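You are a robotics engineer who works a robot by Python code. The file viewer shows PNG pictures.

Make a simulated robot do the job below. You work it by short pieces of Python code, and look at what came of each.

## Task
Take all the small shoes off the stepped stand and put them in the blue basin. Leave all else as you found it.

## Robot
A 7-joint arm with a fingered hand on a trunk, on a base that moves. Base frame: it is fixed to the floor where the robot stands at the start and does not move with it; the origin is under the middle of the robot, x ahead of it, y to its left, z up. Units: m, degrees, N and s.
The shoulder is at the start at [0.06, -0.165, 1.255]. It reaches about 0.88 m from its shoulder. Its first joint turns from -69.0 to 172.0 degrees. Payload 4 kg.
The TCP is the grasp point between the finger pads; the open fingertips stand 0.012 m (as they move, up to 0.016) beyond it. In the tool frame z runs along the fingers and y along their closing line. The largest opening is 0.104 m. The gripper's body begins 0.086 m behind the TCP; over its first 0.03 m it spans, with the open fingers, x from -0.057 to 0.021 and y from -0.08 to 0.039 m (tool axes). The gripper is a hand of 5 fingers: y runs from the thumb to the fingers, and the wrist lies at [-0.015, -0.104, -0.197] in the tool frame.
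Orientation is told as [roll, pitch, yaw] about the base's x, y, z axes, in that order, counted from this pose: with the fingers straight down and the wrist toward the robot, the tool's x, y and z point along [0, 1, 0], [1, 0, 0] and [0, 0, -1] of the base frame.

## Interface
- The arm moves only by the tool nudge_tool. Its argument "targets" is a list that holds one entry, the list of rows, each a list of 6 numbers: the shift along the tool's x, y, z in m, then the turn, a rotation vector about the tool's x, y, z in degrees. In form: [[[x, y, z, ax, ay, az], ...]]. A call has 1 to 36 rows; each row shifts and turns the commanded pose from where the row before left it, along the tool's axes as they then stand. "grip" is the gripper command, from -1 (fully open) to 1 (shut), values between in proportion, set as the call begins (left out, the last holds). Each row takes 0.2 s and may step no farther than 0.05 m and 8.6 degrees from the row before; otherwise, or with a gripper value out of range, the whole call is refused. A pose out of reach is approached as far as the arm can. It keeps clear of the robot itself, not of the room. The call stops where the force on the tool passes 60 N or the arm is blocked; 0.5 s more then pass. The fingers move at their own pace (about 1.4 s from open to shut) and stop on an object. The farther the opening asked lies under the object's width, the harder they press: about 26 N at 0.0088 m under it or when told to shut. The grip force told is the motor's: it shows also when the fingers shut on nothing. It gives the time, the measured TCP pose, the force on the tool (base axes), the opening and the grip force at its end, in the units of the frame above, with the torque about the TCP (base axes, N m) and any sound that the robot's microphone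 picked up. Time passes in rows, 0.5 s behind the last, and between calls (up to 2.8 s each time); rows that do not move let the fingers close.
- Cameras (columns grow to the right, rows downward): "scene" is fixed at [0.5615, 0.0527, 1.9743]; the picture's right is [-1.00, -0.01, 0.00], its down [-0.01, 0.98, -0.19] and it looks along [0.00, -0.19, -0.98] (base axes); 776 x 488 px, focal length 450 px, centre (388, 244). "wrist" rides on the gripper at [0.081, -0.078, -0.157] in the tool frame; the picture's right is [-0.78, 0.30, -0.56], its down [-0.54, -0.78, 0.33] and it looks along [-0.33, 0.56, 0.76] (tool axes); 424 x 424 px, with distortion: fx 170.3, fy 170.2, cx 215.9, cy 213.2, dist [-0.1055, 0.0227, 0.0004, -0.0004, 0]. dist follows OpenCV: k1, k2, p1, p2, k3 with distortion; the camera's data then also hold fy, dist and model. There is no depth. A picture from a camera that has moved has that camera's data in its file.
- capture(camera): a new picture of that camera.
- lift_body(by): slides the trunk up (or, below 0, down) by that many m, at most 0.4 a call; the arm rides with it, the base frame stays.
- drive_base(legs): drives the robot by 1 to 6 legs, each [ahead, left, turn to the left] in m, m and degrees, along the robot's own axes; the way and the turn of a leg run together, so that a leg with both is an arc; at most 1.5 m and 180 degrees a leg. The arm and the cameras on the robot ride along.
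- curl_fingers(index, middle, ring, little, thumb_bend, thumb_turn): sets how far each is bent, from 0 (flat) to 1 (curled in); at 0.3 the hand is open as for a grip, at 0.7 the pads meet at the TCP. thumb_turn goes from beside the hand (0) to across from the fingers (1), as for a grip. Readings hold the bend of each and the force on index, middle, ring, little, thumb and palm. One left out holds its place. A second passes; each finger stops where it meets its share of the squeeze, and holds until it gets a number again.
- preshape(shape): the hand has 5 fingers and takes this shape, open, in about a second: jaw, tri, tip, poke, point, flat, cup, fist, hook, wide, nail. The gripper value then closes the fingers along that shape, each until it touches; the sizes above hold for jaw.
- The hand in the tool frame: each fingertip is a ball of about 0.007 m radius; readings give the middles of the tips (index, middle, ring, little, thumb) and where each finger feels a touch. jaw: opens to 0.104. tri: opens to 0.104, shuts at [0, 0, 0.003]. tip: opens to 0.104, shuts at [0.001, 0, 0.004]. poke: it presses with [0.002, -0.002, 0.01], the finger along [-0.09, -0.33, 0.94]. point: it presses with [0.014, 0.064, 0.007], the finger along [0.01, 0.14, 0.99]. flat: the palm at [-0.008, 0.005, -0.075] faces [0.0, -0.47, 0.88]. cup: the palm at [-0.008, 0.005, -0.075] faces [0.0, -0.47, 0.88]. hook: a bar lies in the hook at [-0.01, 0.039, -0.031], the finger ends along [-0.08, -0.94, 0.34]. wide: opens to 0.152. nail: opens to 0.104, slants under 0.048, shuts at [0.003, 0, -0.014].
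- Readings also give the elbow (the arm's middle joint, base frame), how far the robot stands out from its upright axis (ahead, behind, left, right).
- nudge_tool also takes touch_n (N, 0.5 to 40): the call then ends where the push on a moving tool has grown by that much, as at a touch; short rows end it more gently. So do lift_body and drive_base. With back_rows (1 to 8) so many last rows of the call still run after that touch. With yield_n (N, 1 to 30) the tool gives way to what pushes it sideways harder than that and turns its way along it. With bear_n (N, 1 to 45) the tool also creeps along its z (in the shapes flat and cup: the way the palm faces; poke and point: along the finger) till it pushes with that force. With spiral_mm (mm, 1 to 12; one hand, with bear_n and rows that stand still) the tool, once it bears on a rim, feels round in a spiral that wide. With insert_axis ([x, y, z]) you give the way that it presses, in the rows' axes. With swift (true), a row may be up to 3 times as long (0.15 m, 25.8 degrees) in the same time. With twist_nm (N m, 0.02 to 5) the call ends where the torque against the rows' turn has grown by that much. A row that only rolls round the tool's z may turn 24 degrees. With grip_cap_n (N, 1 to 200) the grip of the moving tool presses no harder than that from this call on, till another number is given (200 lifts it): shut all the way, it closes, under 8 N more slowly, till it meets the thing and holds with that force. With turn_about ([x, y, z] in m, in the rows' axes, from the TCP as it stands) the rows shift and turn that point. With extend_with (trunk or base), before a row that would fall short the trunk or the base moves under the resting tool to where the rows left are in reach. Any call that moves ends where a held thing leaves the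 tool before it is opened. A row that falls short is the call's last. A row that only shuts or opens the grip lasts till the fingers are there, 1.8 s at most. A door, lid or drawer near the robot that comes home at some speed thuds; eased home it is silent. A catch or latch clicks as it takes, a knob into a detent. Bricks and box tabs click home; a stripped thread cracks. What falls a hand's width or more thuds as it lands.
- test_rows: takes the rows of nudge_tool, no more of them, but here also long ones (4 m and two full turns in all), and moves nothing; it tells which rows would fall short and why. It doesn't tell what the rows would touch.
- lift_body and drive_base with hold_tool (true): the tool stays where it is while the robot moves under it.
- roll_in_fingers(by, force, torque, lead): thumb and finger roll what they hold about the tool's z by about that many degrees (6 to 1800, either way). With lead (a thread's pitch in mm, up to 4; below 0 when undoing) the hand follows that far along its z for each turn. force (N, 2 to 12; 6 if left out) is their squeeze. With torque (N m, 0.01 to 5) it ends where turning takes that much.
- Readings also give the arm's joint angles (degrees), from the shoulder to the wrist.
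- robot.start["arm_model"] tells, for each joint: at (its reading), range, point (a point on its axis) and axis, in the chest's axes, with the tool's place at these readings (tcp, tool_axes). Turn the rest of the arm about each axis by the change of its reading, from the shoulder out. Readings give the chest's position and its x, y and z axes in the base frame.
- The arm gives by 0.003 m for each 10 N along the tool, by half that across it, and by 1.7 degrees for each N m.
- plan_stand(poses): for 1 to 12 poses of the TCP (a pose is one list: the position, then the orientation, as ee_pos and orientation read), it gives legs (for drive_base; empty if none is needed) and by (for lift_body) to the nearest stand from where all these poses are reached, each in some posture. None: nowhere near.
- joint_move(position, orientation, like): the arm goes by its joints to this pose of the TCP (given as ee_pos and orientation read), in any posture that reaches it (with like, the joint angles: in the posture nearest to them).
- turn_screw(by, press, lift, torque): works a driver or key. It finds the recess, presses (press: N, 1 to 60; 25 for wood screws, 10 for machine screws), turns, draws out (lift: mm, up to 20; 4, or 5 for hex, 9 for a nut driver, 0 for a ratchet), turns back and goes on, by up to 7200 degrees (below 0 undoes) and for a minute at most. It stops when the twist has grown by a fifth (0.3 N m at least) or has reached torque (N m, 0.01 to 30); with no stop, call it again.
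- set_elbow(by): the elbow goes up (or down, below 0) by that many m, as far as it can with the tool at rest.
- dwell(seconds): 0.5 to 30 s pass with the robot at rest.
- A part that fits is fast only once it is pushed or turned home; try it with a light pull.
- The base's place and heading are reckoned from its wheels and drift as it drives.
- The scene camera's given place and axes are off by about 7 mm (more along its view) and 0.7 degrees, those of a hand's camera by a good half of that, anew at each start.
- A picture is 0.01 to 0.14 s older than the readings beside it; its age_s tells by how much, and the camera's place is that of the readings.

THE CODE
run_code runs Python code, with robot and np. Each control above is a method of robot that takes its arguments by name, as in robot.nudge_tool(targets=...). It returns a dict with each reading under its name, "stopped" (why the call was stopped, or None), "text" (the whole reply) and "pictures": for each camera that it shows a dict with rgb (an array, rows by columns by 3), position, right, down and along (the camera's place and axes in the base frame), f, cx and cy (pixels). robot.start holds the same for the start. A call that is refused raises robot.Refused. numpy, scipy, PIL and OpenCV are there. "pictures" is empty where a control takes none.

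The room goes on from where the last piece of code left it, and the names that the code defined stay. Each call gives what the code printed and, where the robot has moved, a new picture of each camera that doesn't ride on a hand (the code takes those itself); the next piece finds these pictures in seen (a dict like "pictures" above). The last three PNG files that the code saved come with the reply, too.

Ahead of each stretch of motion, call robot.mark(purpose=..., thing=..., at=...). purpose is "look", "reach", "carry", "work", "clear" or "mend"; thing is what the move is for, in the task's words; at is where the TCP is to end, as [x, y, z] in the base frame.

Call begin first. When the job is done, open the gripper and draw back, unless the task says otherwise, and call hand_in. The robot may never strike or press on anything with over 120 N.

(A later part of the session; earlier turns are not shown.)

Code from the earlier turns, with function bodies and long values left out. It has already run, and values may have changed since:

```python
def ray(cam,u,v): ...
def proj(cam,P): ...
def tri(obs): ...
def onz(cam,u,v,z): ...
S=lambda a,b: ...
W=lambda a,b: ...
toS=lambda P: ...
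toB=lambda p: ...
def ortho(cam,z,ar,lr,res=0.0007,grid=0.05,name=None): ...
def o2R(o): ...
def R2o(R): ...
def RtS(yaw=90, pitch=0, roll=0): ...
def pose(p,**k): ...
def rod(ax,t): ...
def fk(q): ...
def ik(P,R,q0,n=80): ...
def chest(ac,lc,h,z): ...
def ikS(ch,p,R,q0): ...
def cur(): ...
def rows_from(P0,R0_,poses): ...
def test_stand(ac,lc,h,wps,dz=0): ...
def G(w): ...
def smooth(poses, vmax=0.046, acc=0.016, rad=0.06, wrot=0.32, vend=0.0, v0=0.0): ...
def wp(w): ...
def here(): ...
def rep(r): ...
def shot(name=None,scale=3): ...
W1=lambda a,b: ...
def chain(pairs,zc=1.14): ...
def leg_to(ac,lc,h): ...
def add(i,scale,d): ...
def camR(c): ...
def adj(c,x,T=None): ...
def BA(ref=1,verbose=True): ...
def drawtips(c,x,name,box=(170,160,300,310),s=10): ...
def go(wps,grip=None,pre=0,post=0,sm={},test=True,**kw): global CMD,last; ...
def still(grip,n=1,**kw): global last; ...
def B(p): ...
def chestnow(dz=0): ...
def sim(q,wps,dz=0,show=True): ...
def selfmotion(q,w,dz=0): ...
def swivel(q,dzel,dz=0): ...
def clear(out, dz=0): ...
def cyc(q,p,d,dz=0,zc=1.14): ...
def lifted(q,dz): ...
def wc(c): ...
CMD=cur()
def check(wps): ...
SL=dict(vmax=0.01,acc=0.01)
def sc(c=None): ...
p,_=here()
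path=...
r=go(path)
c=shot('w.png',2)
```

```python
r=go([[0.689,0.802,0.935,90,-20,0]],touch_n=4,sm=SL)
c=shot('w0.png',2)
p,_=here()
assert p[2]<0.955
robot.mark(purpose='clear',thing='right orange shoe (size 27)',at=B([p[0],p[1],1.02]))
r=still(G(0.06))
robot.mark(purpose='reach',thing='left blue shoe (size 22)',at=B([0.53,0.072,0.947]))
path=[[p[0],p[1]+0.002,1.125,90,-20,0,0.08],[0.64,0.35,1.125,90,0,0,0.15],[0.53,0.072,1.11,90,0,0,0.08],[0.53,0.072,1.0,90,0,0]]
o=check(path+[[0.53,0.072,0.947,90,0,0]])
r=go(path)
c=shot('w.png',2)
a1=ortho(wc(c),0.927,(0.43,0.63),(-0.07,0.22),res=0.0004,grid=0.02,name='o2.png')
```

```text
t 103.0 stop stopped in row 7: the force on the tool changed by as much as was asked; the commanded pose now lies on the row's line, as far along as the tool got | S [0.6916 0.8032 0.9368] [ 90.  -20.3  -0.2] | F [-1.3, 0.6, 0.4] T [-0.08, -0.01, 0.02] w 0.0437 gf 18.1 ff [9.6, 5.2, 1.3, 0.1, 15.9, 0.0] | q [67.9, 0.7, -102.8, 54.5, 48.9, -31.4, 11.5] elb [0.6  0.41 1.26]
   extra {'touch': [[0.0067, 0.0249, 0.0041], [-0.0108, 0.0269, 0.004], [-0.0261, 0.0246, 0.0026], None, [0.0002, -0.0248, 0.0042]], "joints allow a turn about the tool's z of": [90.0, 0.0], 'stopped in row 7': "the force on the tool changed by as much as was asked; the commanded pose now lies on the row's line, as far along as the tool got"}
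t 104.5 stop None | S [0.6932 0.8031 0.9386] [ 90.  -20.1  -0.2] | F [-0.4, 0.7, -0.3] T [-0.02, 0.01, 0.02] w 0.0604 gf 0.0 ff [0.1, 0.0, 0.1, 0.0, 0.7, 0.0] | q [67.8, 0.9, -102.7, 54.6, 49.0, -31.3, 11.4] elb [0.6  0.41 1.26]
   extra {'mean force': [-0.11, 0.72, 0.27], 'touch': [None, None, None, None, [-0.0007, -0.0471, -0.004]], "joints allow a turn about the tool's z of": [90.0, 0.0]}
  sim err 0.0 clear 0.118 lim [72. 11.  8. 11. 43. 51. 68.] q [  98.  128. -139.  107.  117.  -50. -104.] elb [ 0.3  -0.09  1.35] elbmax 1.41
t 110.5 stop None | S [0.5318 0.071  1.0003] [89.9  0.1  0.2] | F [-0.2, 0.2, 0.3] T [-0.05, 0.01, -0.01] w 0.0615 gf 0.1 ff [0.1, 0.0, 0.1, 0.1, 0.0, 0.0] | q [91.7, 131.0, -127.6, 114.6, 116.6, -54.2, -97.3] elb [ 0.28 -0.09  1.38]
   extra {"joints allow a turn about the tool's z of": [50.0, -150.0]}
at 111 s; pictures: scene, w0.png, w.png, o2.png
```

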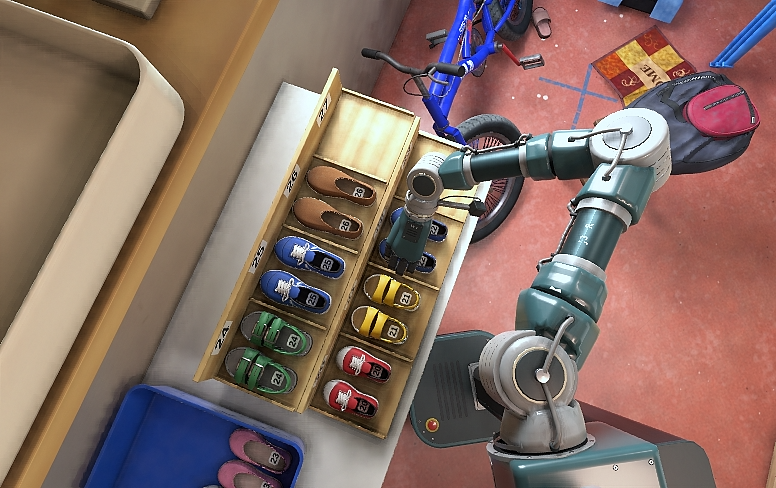

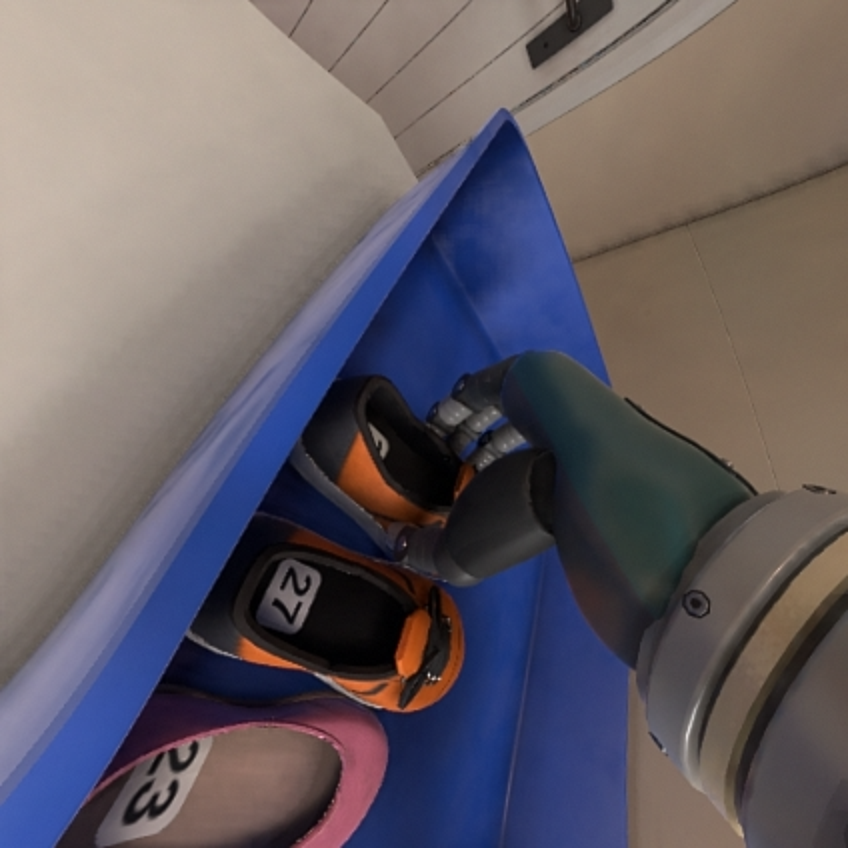

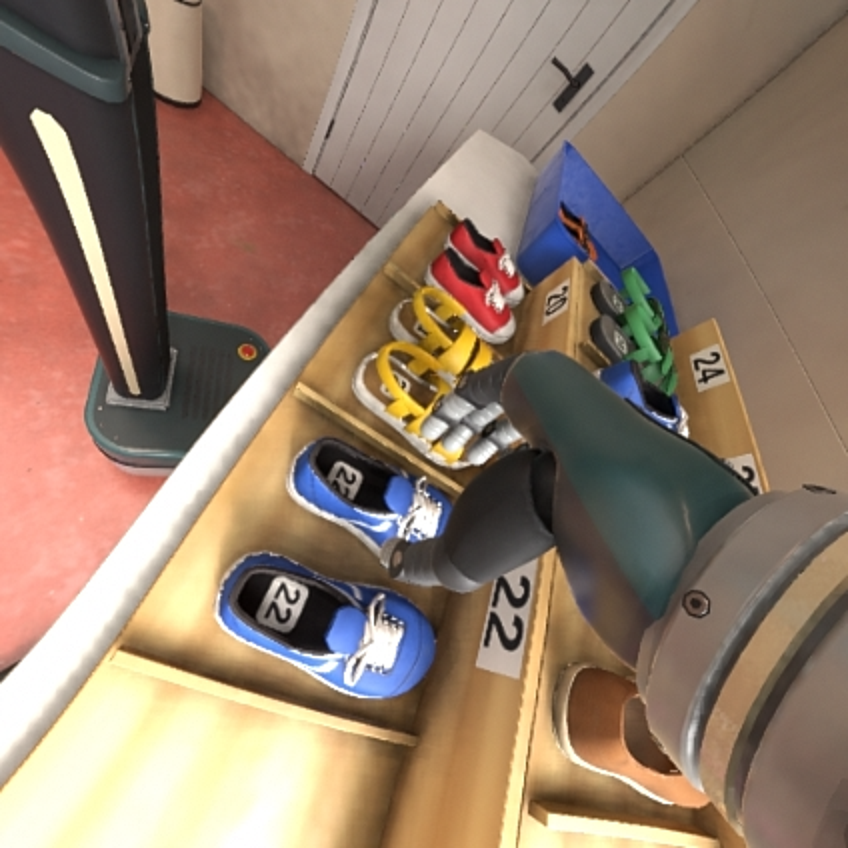

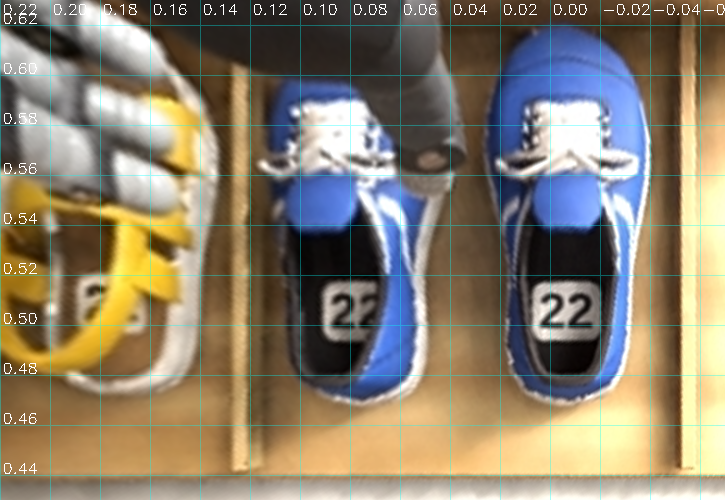

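```python
r=go([[0.531,0.074,0.946,90,0,0]],grip=G(0.065),touch_n=5,sm=SL)
if not r['stopped']:
    r=still(1,n=3,grip_cap_n=16);print(r['fingertips'])
c=shot('w.png',2)
def trial(path):
    print('  ',robot.test_rows(targets=[rows_from(*CMD,[wp(w)[:2] for w in path])])['text'].split('\n')[0])
for pt in (0,-6):
    path=[[0.524,0.074,1.135,90,0,0,0.08],[0.70,0.40,1.15,50,0,0,0.15],[0.90,0.645,1.14,0,pt,0,0.1],[0.90,0.645,0.94,0,pt,0]]
    o=check(path);trial(path)
```

```text
t 113.1 stop None | S [0.5316 0.0713 0.9461] [89.9  0.2  0.2] | F [0.0, 0.7, 0.8] T [0.01, 0.01, -0.03] w 0.0658 gf 0.0 ff [0.1, 0.0, 0.1, 0.0, 0.0, 0.0] | q [98.4, 127.1, -139.8, 108.1, 116.6, -48.9, -101.9] elb [ 0.31 -0.1   1.35]
   extra {"joints allow a turn about the tool's z of": [110.0, -170.0]}
t 115.0 stop None | S [0.53   0.0731 0.947 ] [89.9  0.1  0.3] | F [-0.1, -0.1, 1.0] T [0.02, 0.0, 0.0] w 0.0408 gf 16.0 ff [8.5, 4.7, 0.9, 0.0, 14.1, 0.1] | q [98.3, 127.2, -139.8, 108.1, 116.6, -48.9, -102.0] elb [ 0.31 -0.1   1.35]
   extra {'mean force': [-0.14, -0.07, 0.22], 'touch': [[0.005, 0.0226, 0.0051], [-0.0116, 0.0245, 0.0054], [-0.0278, 0.0267, 0.0037], None, [-0.0007, -0.0228, 0.0029]], "joints allow a turn about the tool's z of": [110.0, -170.0]}
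[[0.006, 0.0268, 0.0045], [-0.0117, 0.0301, 0.0039], [-0.0283, 0.032, 0.0006], [-0.0421, 0.0248, -0.0128], [0.0004, -0.0281, 0.0032]]
  sim err 0.0 clear 0.128 lim [74. 10. 11.  7. 42. 37. 71.] q [ 66.   1. -86.  24.  39. -52.  73.] elb [0.6  0.4  1.25] elbmax 1.43
   every row is in reach
  sim err 0.0 clear 0.123 lim [74. 10. 11.  7. 42. 37. 71.] q [ 64.   4. -87.  33.  29. -54.  83.] elb [0.61 0.38 1.25] elbmax 1.43
   every row is in reach
at 115 s; pictures: scene, w.png
```

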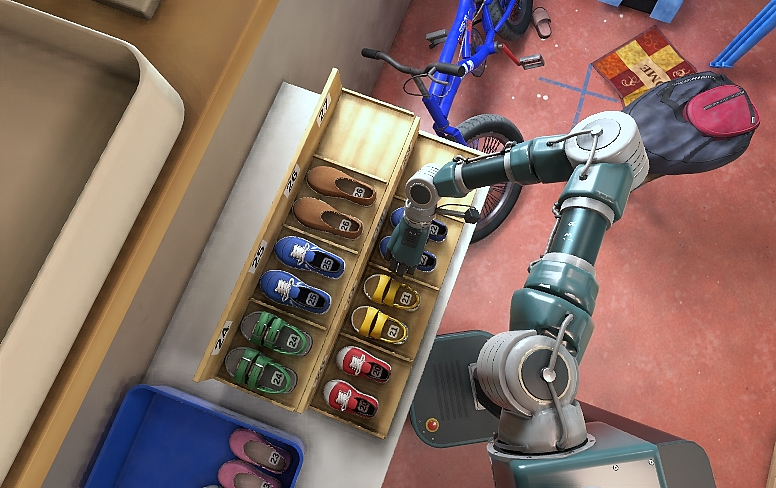

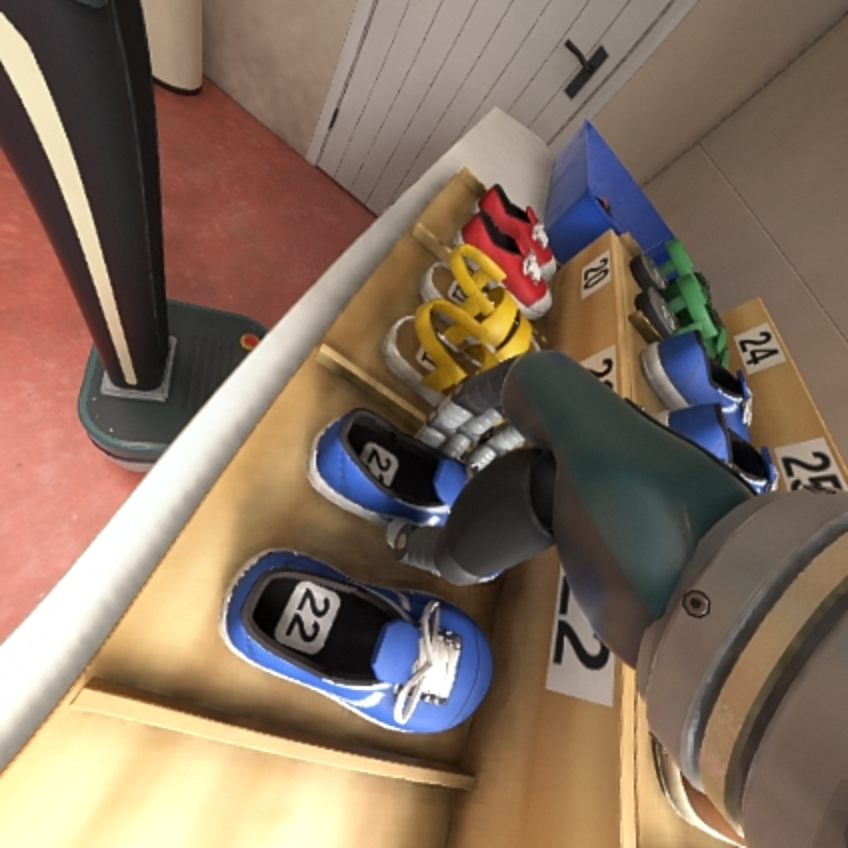

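```python
robot.mark(purpose='carry',thing='left blue shoe (size 22) to the blue basin',at=B([0.903,0.643,0.94]))
path=[[0.522,0.074,1.14,90,0,0,0.08],[0.70,0.42,1.155,50,0,0,0.15],[0.898,0.65,1.14,0,0,0,0.08],[0.898,0.648,0.985,0,0,0]]
r=go(path)
c=shot('w.png',2)
a1=ortho(wc(c),0.918,(0.7,1.02),(0.5,0.9),res=0.0005,grid=0.02,name='o2.png')
```

```text
t 120.9 stop None | S [0.9007 0.6471 0.9856] [-0.1  0.2  0.2] | F [0.1, 0.0, -0.7] T [0.03, -0.01, -0.01] w 0.0407 gf 16.2 ff [8.3, 4.2, 1.7, 0.1, 14.5, 0.0] | q [69.1, 8.5, -85.2, 40.1, 38.0, -61.4, 76.2] elb [0.63 0.37 1.27]
   extra {'touch': [[0.0057, 0.0216, 0.0058], [-0.0126, 0.0256, 0.0044], [-0.0263, 0.0253, 0.0029], None, [-0.0008, -0.0227, 0.0028]], "joints allow a turn about the tool's z of": [20.0, -60.0]}
at 121 s; pictures: scene, w.png, o2.png
```

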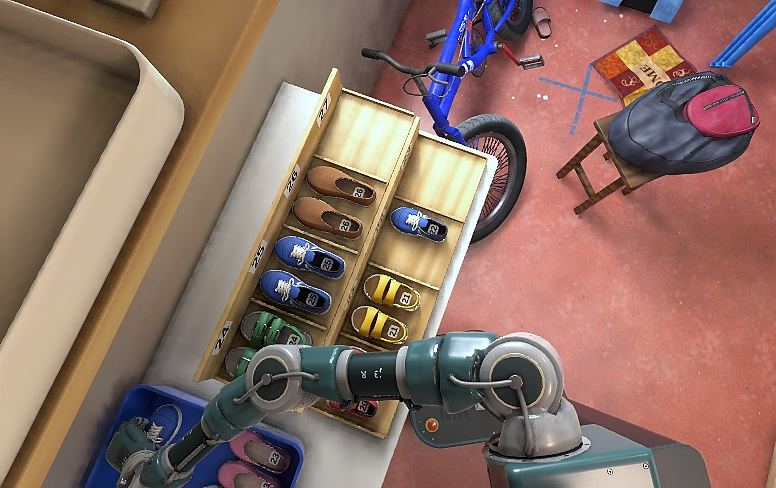

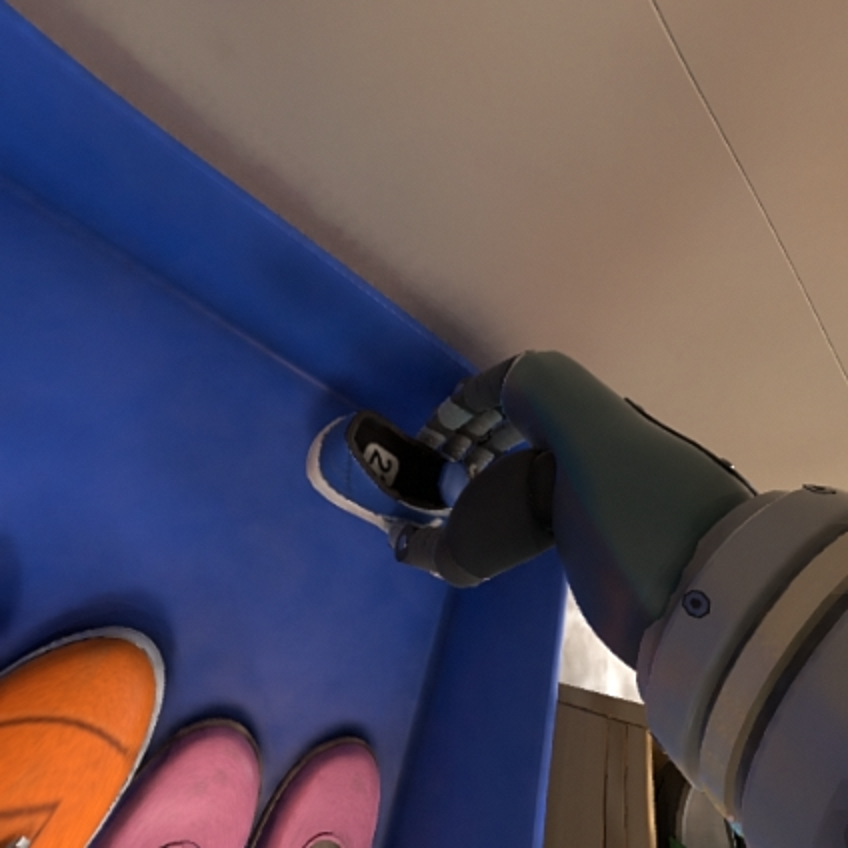

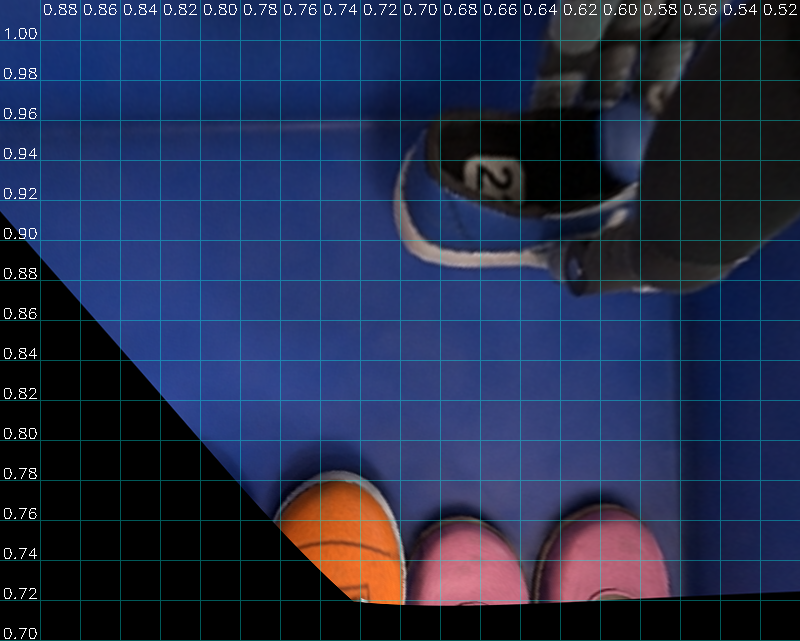

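```python
r=go([[0.901,0.646,0.932,0,0,0]],touch_n=4,sm=SL)
c=shot('w0.png',2)
p,_=here()
assert p[2]<0.95
robot.mark(purpose='clear',thing='left blue shoe (size 22)',at=B([p[0],p[1],1.02]))
r=still(G(0.058))
robot.mark(purpose='reach',thing='right blue shoe (size 22)',at=B([0.531,-0.006,0.946]))
path=[[p[0]-0.002,p[1],1.13,0,0,0,0.08],[0.70,0.42,1.14,50,0,0,0.15],[0.531,-0.005,1.11,90,0,0,0.08],[0.531,-0.005,0.995,90,0,0]]
o=check(path+[[0.531,-0.005,0.946,90,0,0]])
r=go(path)
c=shot('w.png',2)
a1=ortho(wc(c),0.927,(0.43,0.63),(-0.07,0.22),res=0.0004,grid=0.02,name='o2.png')
```

```text
t 123.4 stop None | S [0.9028 0.6452 0.9343] [-0.   0.1  0.2] | F [0.7, 0.6, 1.4] T [-0.04, -0.07, 0.0] w 0.0406 gf 16.2 ff [7.5, 4.8, 2.8, 0.1, 14.7, 0.1] | q [65.2, 1.6, -84.5, 24.8, 37.0, -52.1, 73.2] elb [0.61 0.4  1.25]
   extra {'touch': [[0.0044, 0.0226, 0.0046], [-0.0124, 0.0246, 0.0037], [-0.0265, 0.025, 0.0024], None, [-0.0008, -0.0233, 0.0028]], "joints allow a turn about the tool's z of": [0.0, -40.0]}
t 124.6 stop None | S [0.9025 0.6458 0.9327] [-0.1  0.1  0.2] | F [0.6, 0.7, 0.2] T [-0.03, 0.01, 0.0] w 0.0576 gf 0.1 ff [0.1, 0.0, 0.1, 0.0, 0.0, 0.0] | q [65.1, 1.6, -84.5, 24.6, 37.0, -52.1, 73.2] elb [0.61 0.4  1.25]
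   extra {'mean force': [0.27, 0.3, 0.38], "joints allow a turn about the tool's z of": [0.0, -40.0]}
  sim err 0.0 clear 0.116 lim [75. 10. 10.  8. 34. 37. 54.] q [  95.  127. -137.   94.  128.  -57. -118.] elb [ 0.31 -0.09  1.36] elbmax 1.45
t 130.1 stop None | S [ 0.5286 -0.0057  0.9964] [89.8  0.  -0. ] | F [-0.5, 0.2, 0.6] T [0.01, -0.01, 0.0] w 0.0572 gf 0.1 ff [0.1, 0.0, 0.0, 0.0, 0.1, 0.1] | q [90.3, 132.2, -124.9, 102.2, 123.8, -62.5, -110.3] elb [ 0.28 -0.09  1.37]
   extra {"joints allow a turn about the tool's z of": [120.0, -120.0]}
at 130 s; pictures: scene, w0.png, w.png, o2.png
```

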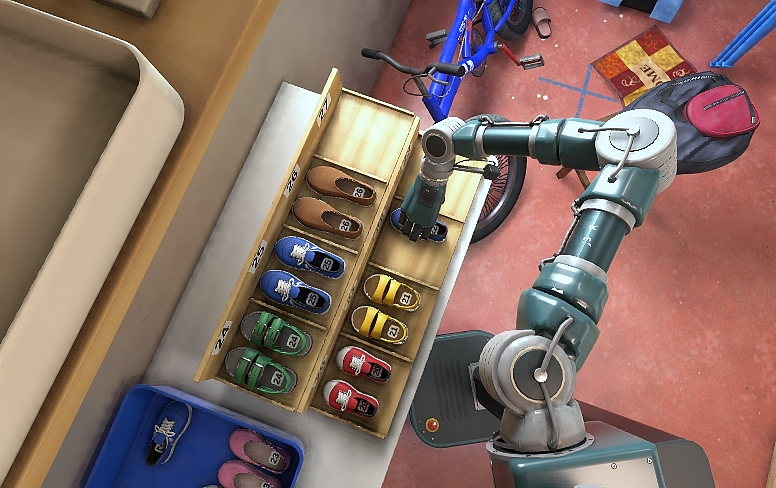

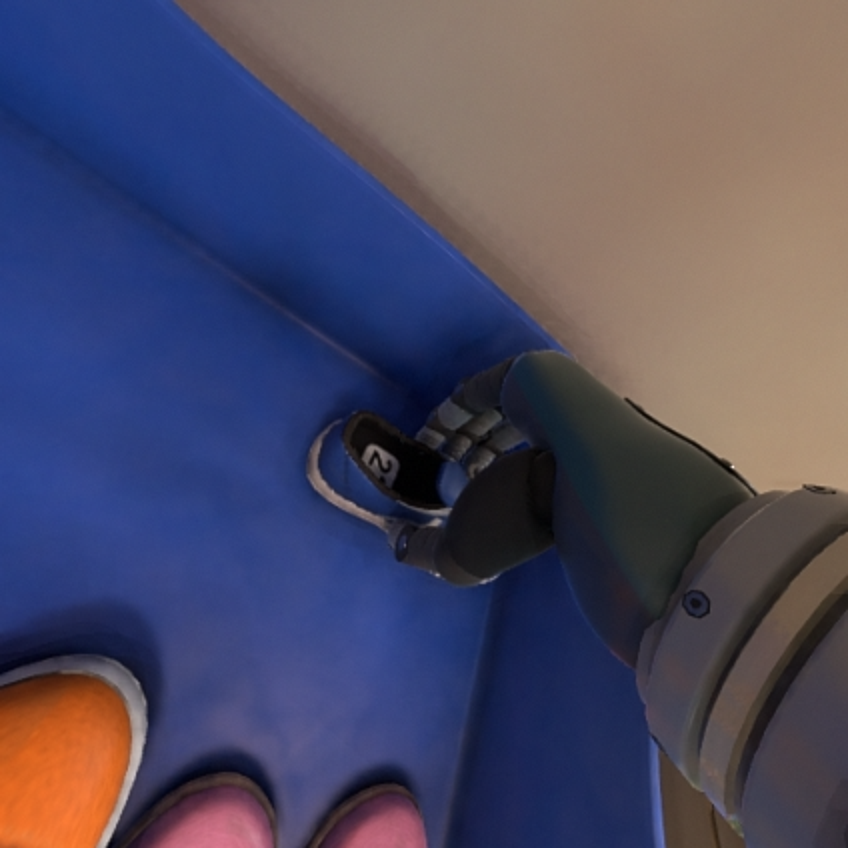

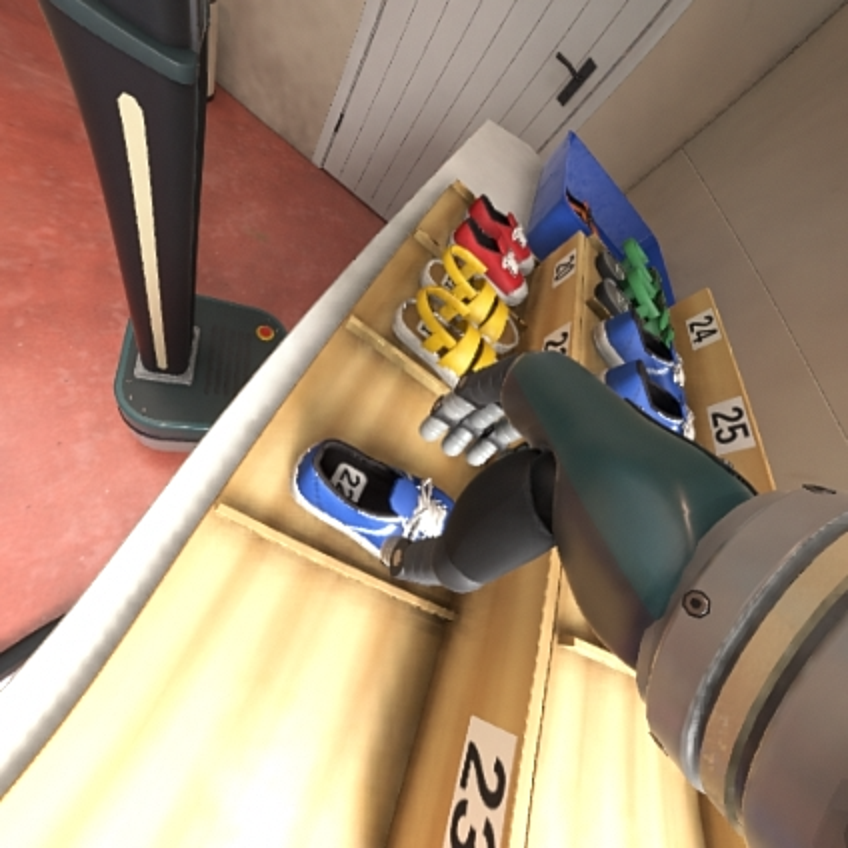

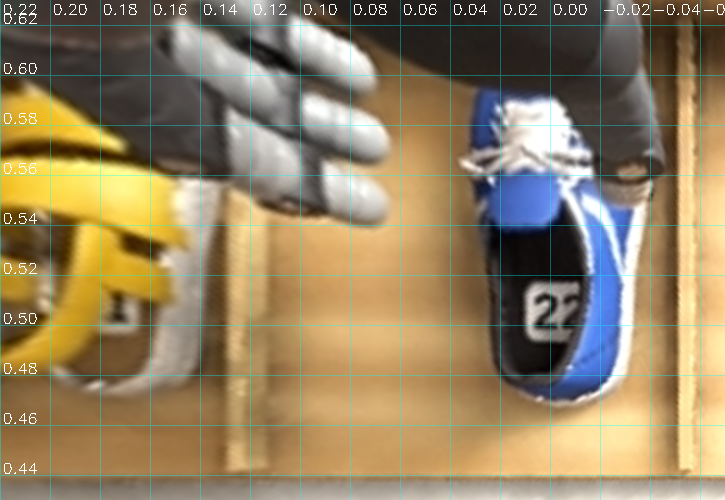

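```python
r=go([[0.532,-0.005,0.946,90,0,0]],grip=G(0.065),touch_n=5,sm=SL)
assert not r['stopped']
r=still(1,n=3,grip_cap_n=16)
assert r['finger forces'][4]>8 and r['grip_width']>0.034
_=ortho(sc(),0.918,(0.56,1.0),(0.5,0.85),res=0.0006,grid=0.025,name='o1.png')
robot.mark(purpose='carry',thing='right blue shoe (size 22) to the blue basin',at=B([0.825,0.645,0.934]))
path=[[0.522,-0.005,1.14,90,0,0,0.08],[0.68,0.42,1.15,50,0,0,0.15],[0.823,0.65,1.14,0,0,0,0.08],[0.823,0.648,0.985,0,0,0]]
o=check(path)
r=go(path)
c=shot('w.png',2)
a1=ortho(wc(c),0.918,(0.7,1.02),(0.5,0.9),res=0.0005,grid=0.02,name='o2.png')
```

```text
t 133.2 stop None | S [ 0.5324 -0.0062  0.9474] [89.8  0.1  0.1] | F [-0.4, 0.1, -0.1] T [-0.03, -0.02, -0.01] w 0.065 gf 0.1 ff [0.0, 0.0, 0.0, 0.1, 0.0, 0.0] | q [97.3, 128.8, -135.5, 96.0, 123.7, -58.8, -114.2] elb [ 0.3  -0.09  1.35]
   extra {"joints allow a turn about the tool's z of": [120.0, -130.0]}
t 134.9 stop None | S [ 0.5322 -0.0067  0.9472] [89.8  0.1  0.1] | F [-1.0, 0.5, 0.2] T [-0.05, 0.02, -0.03] w 0.0422 gf 15.6 ff [7.1, 5.0, 0.2, 0.0, 12.6, 0.1] | q [97.3, 128.8, -135.5, 96.0, 123.7, -58.8, -114.2] elb [ 0.3  -0.09  1.35]
   extra {'mean force': [-0.23, 0.25, 0.22], 'touch': [[0.006, 0.0197, 0.0032], [-0.0126, 0.0248, 0.0034], None, None, [0.0002, -0.0256, 0.0042]], "joints allow a turn about the tool's z of": [120.0, -130.0]}
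  sim err 0.0 clear 0.129 lim [75.  7. 15.  5. 35. 25. 59.] q [ 62.  14. -78.  62.  27. -75.  84.] elb [0.63 0.33 1.24] elbmax 1.46
t 140.5 stop None | S [0.8246 0.6461 0.9835] [-0.2  0.1  0.3] | F [-0.2, -0.1, -0.6] T [0.0, -0.04, -0.01] w 0.0407 gf 16.2 ff [7.6, 5.0, 1.3, 0.0, 13.9, 0.0] | q [62.9, 14.5, -80.7, 62.7, 28.1, -74.2, 86.4] elb [0.63 0.33 1.25]
   extra {'touch': [[0.0057, 0.0202, 0.0037], [-0.0121, 0.0226, 0.0036], [-0.027, 0.0239, 0.002], None, [-0.0011, -0.0255, 0.0038]], "joints allow a turn about the tool's z of": [40.0, -110.0]}
at 141 s; pictures: scene, o1.png, w.png, o2.png
```

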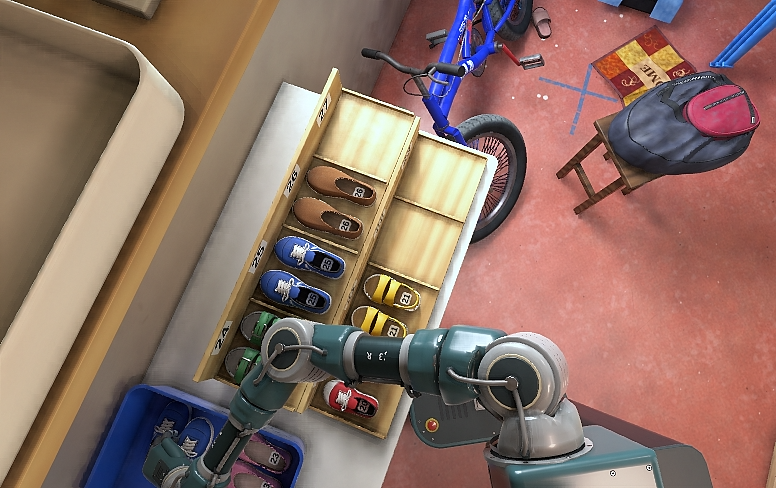

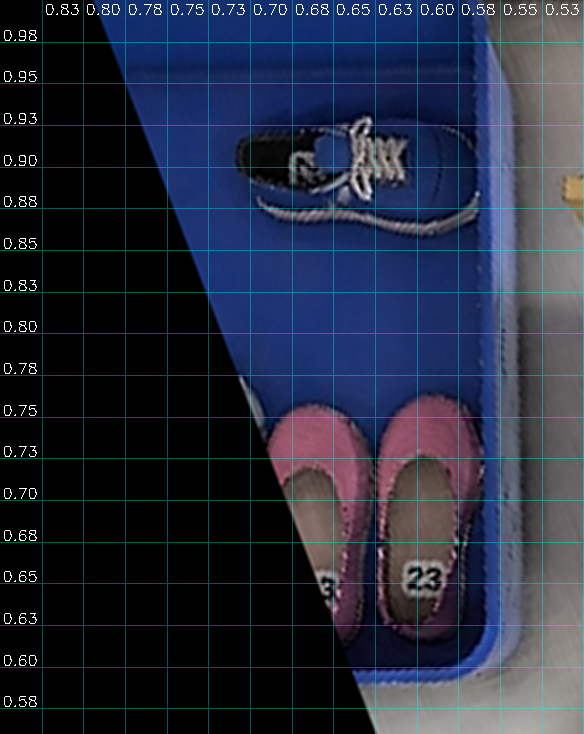

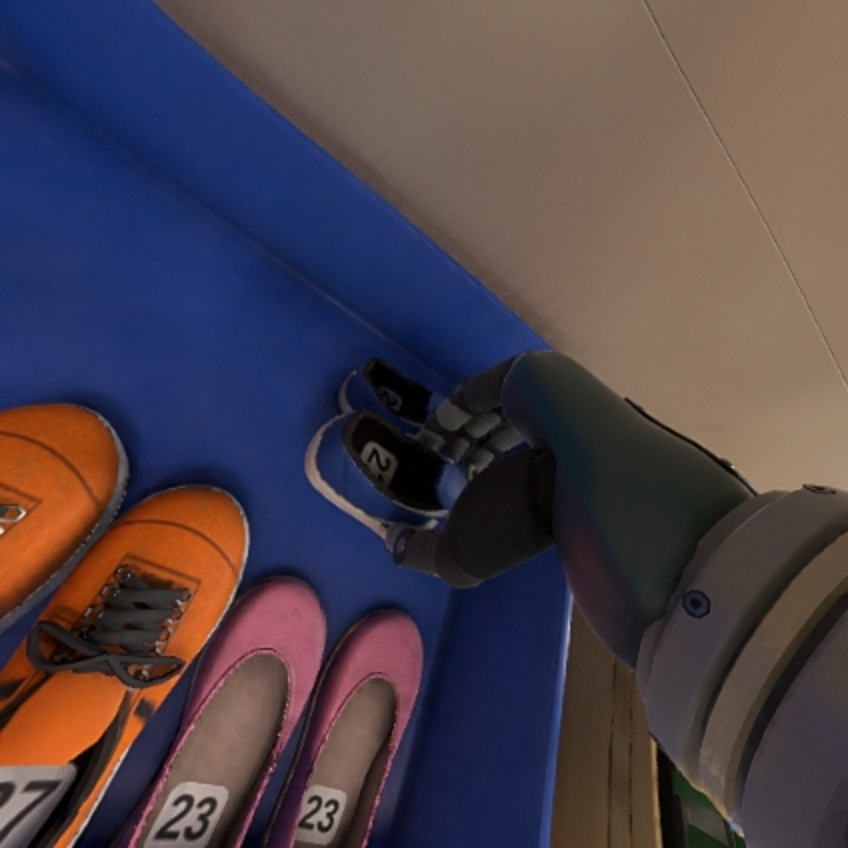

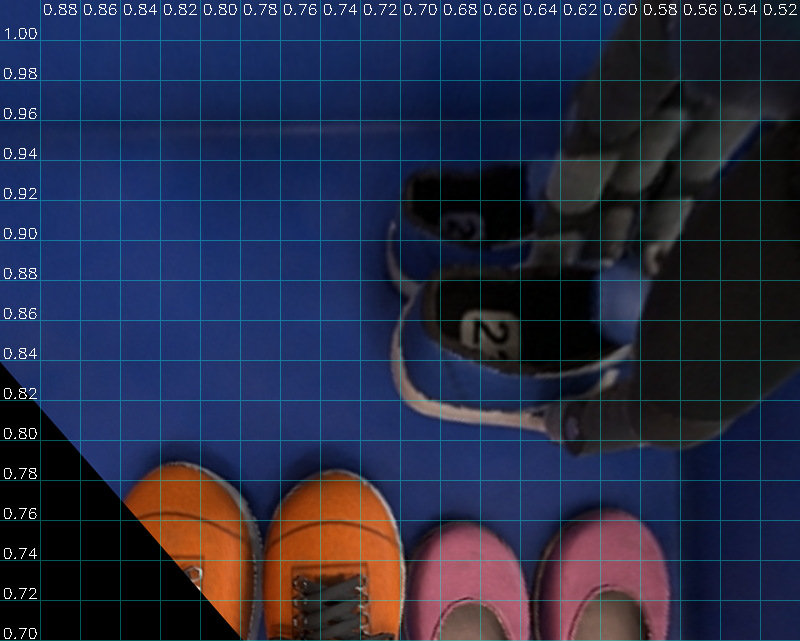

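```python
r=go([[0.82,0.648,0.931,0,0,0]],touch_n=4,sm=SL)
c=shot('w0.png',2)
p,_=here()
assert p[2]<0.945
robot.mark(purpose='clear',thing='right blue shoe (size 22)',at=B([p[0],p[1],1.02]))
r=still(G(0.056))
robot.mark(purpose='reach',thing='left brown shoe (size 26)',at=B([0.721,0.073,1.031]))
path=[[p[0]-0.002,p[1],1.135,0,0,0,0.08],[0.72,0.40,1.14,55,0,0,0.15],[0.72,0.073,1.135,90,0,0,0.05],[0.72,0.073,1.078,90,0,0]]
o=check(path+[[0.72,0.073,1.031,90,0,0]])
r=go(path)
c=shot('w.png',2)
a1=ortho(wc(c),1.013,(0.62,0.83),(-0.07,0.22),res=0.0004,grid=0.02,name='o2.png')
```

```text
t 143.6 stop stopped in row 6: the force on the tool changed by as much as was asked; the commanded pose now lies on the row's line, as far along as the tool got | S [0.8231 0.6484 0.9339] [-0.2  0.2  0.2] | F [-0.6, 1.4, 0.6] T [-0.03, 0.08, -0.04] w 0.0407 gf 16.0 ff [7.5, 5.0, 2.0, 0.0, 14.9, 0.0] | q [59.9, 11.0, -82.7, 54.6, 26.2, -67.9, 87.6] elb [0.62 0.34 1.22]
   extra {'touch': [[0.0063, 0.0194, 0.0044], [-0.0125, 0.0228, 0.0041], [-0.0267, 0.0238, 0.0012], None, [-0.001, -0.0261, 0.0039]], "joints allow a turn about the tool's z of": [30.0, -60.0], 'stopped in row 6': "the force on the tool changed by as much as was asked; the commanded pose now lies on the row's line, as far along as the tool got"}
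t 145.6 stop None | S [0.8209 0.6462 0.9332] [-0.2  0.1  0.3] | F [0.1, -0.6, -0.5] T [0.0, 0.02, -0.01] w 0.0561 gf 0.1 ff [0.0, 0.1, 0.0, 0.0, 0.0, 0.0] | q [59.6, 11.6, -82.7, 55.7, 25.8, -68.3, 88.1] elb [0.61 0.34 1.23]
   extra {'mean force': [-0.02, 0.18, 0.54], "joints allow a turn about the tool's z of": [30.0, -60.0]}
  sim err 0.0 clear 0.12 lim [98. 36. 46. 20. 21. 28. 68.] q [  65.  100. -101.   86.  143.  -56. -104.] elb [ 0.47 -0.07  1.41] elbmax 1.43
t 150.2 stop None | S [0.7175 0.073  1.0787] [90.3 -0.1  0. ] | F [-0.1, -0.2, -0.1] T [0.01, 0.01, -0.01] w 0.0553 gf 0.1 ff [0.0, 0.1, 0.0, 0.0, 0.0, 0.0] | q [66.7, 104.4, -94.1, 91.5, 137.5, -60.2, -96.1] elb [ 0.45 -0.08  1.42]
   extra {"joints allow a turn about the tool's z of": [60.0, -120.0]}
at 150 s; pictures: scene, w0.png, w.png, o2.png
```

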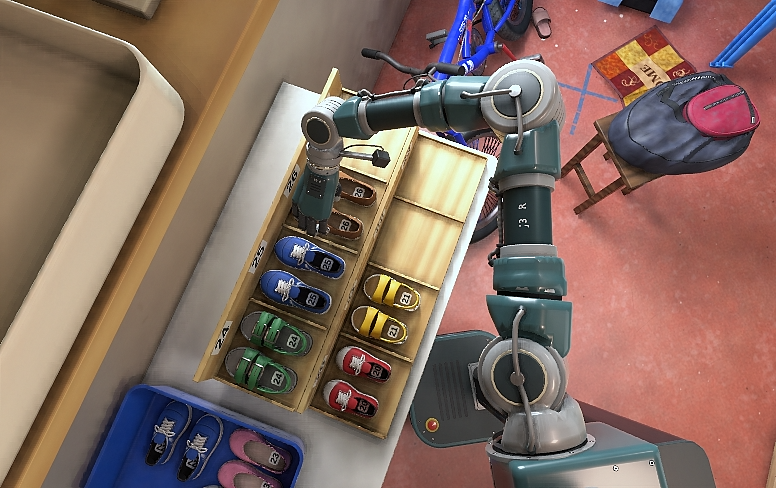

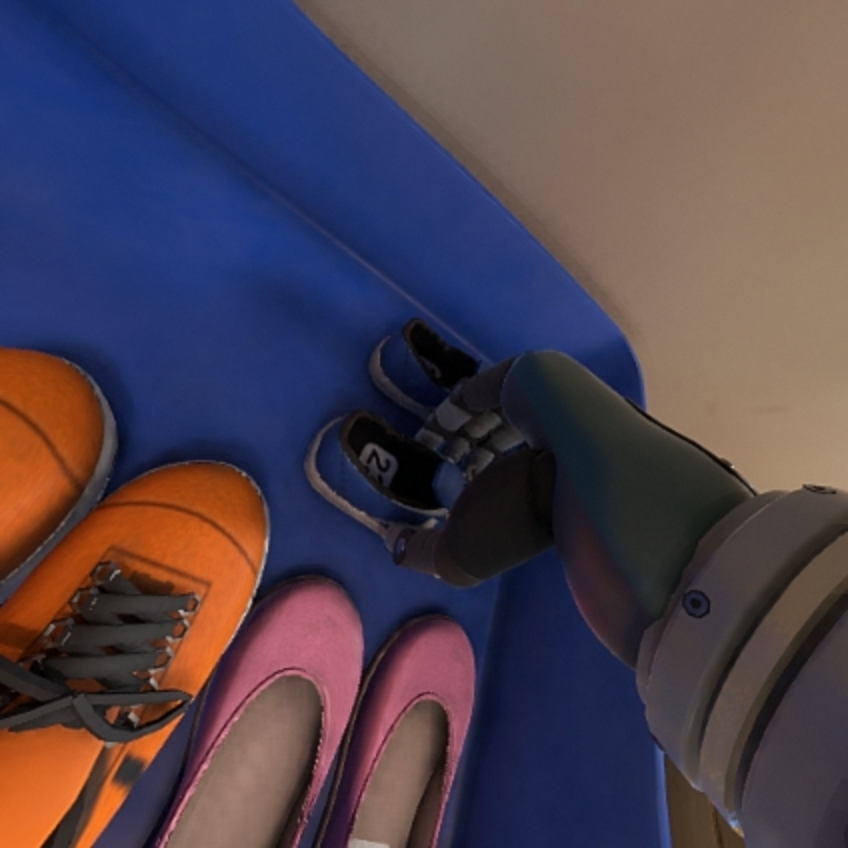

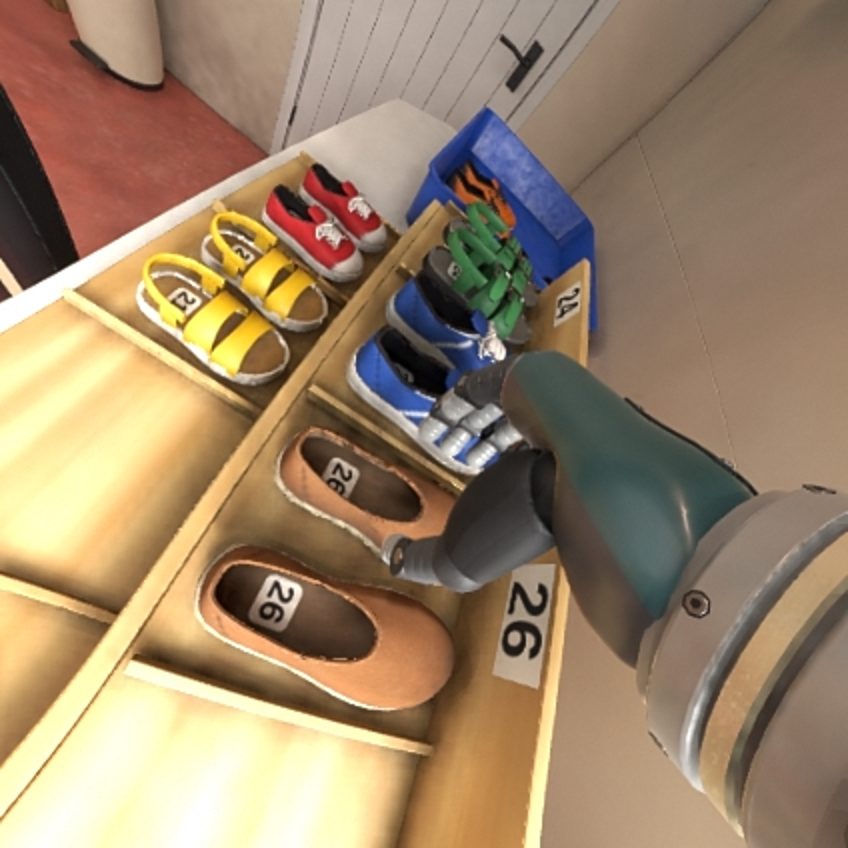

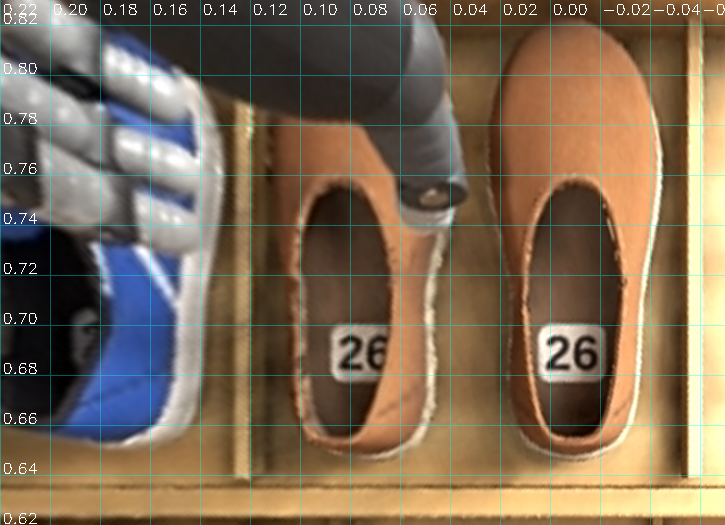

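```python
r=go([[0.723,0.072,1.031,90,0,0]],grip=G(0.068),touch_n=5,sm=SL)
assert not r['stopped']
r=still(1,n=3,grip_cap_n=16)
assert r['finger forces'][4]>8 and r['grip_width']>0.034
c=shot('w0.png',2)
robot.mark(purpose='carry',thing='left brown shoe (size 26) to the blue basin',at=B([0.69,0.6,0.962]))
path=[[0.708,0.072,1.145,90,0,0,0.07],[0.69,0.603,1.145,90,0,0,0.07],[0.69,0.603,1.01,90,0,0]]
o=check(path+[[0.69,0.6,0.96,90,0,0]])
r=go(path)
c=shot('w.png',3)
```

```text
t 152.5 stop None | S [0.7211 0.0703 1.0312] [90.3 -0.2 -0.1] | F [0.0, -0.5, -0.2] T [-0.03, 0.02, 0.02] w 0.0675 gf 0.0 ff [0.1, 0.0, 0.0, 0.0, 0.0, 0.1] | q [65.1, 99.9, -100.2, 87.1, 142.0, -55.1, -102.8] elb [ 0.47 -0.07  1.41]
   extra {"joints allow a turn about the tool's z of": [60.0, -110.0]}
t 154.6 stop None | S [0.721  0.0699 1.0315] [90.3 -0.2  0. ] | F [0.0, 0.5, 0.5] T [0.03, 0.0, 0.01] w 0.0438 gf 16.5 ff [8.3, 3.4, 1.6, 0.1, 13.8, 0.0] | q [65.1, 99.9, -100.2, 87.1, 142.1, -55.2, -102.9] elb [ 0.47 -0.07  1.41]
   extra {'mean force': [-0.13, 0.35, 0.22], 'touch': [[0.0057, 0.0233, 0.0048], [-0.0107, 0.0244, 0.0048], [-0.0275, 0.0241, 0.0023], None, [-0.0018, -0.0239, 0.0033]], "joints allow a turn about the tool's z of": [60.0, -110.0]}
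  sim err 0.0 clear 0.092 lim [98. 39. 49. 27. 24. 51. 71.] q [ 58.  37. -85.  87.  73. -39. -13.] elb [0.64 0.19 1.25] elbmax 1.43
t 158.6 stop None | S [0.6857 0.601  1.0099] [90.3 -0.1 -0.1] | F [0.1, 0.1, -1.0] T [0.01, 0.0, -0.01] w 0.0428 gf 15.9 ff [9.3, 2.3, 0.7, 0.1, 12.5, 0.1] | q [63.5, 39.2, -84.8, 94.0, 72.8, -43.2, -7.3] elb [0.65 0.19 1.27]
   extra {'touch': [[0.0061, 0.0237, 0.0056], [-0.0105, 0.0242, 0.0044], [-0.0258, 0.0222, 0.0029], None, [0.0, -0.0234, 0.0034]], "joints allow a turn about the tool's z of": [180.0, -150.0]}
at 159 s; pictures: scene, w0.png, w.png
```

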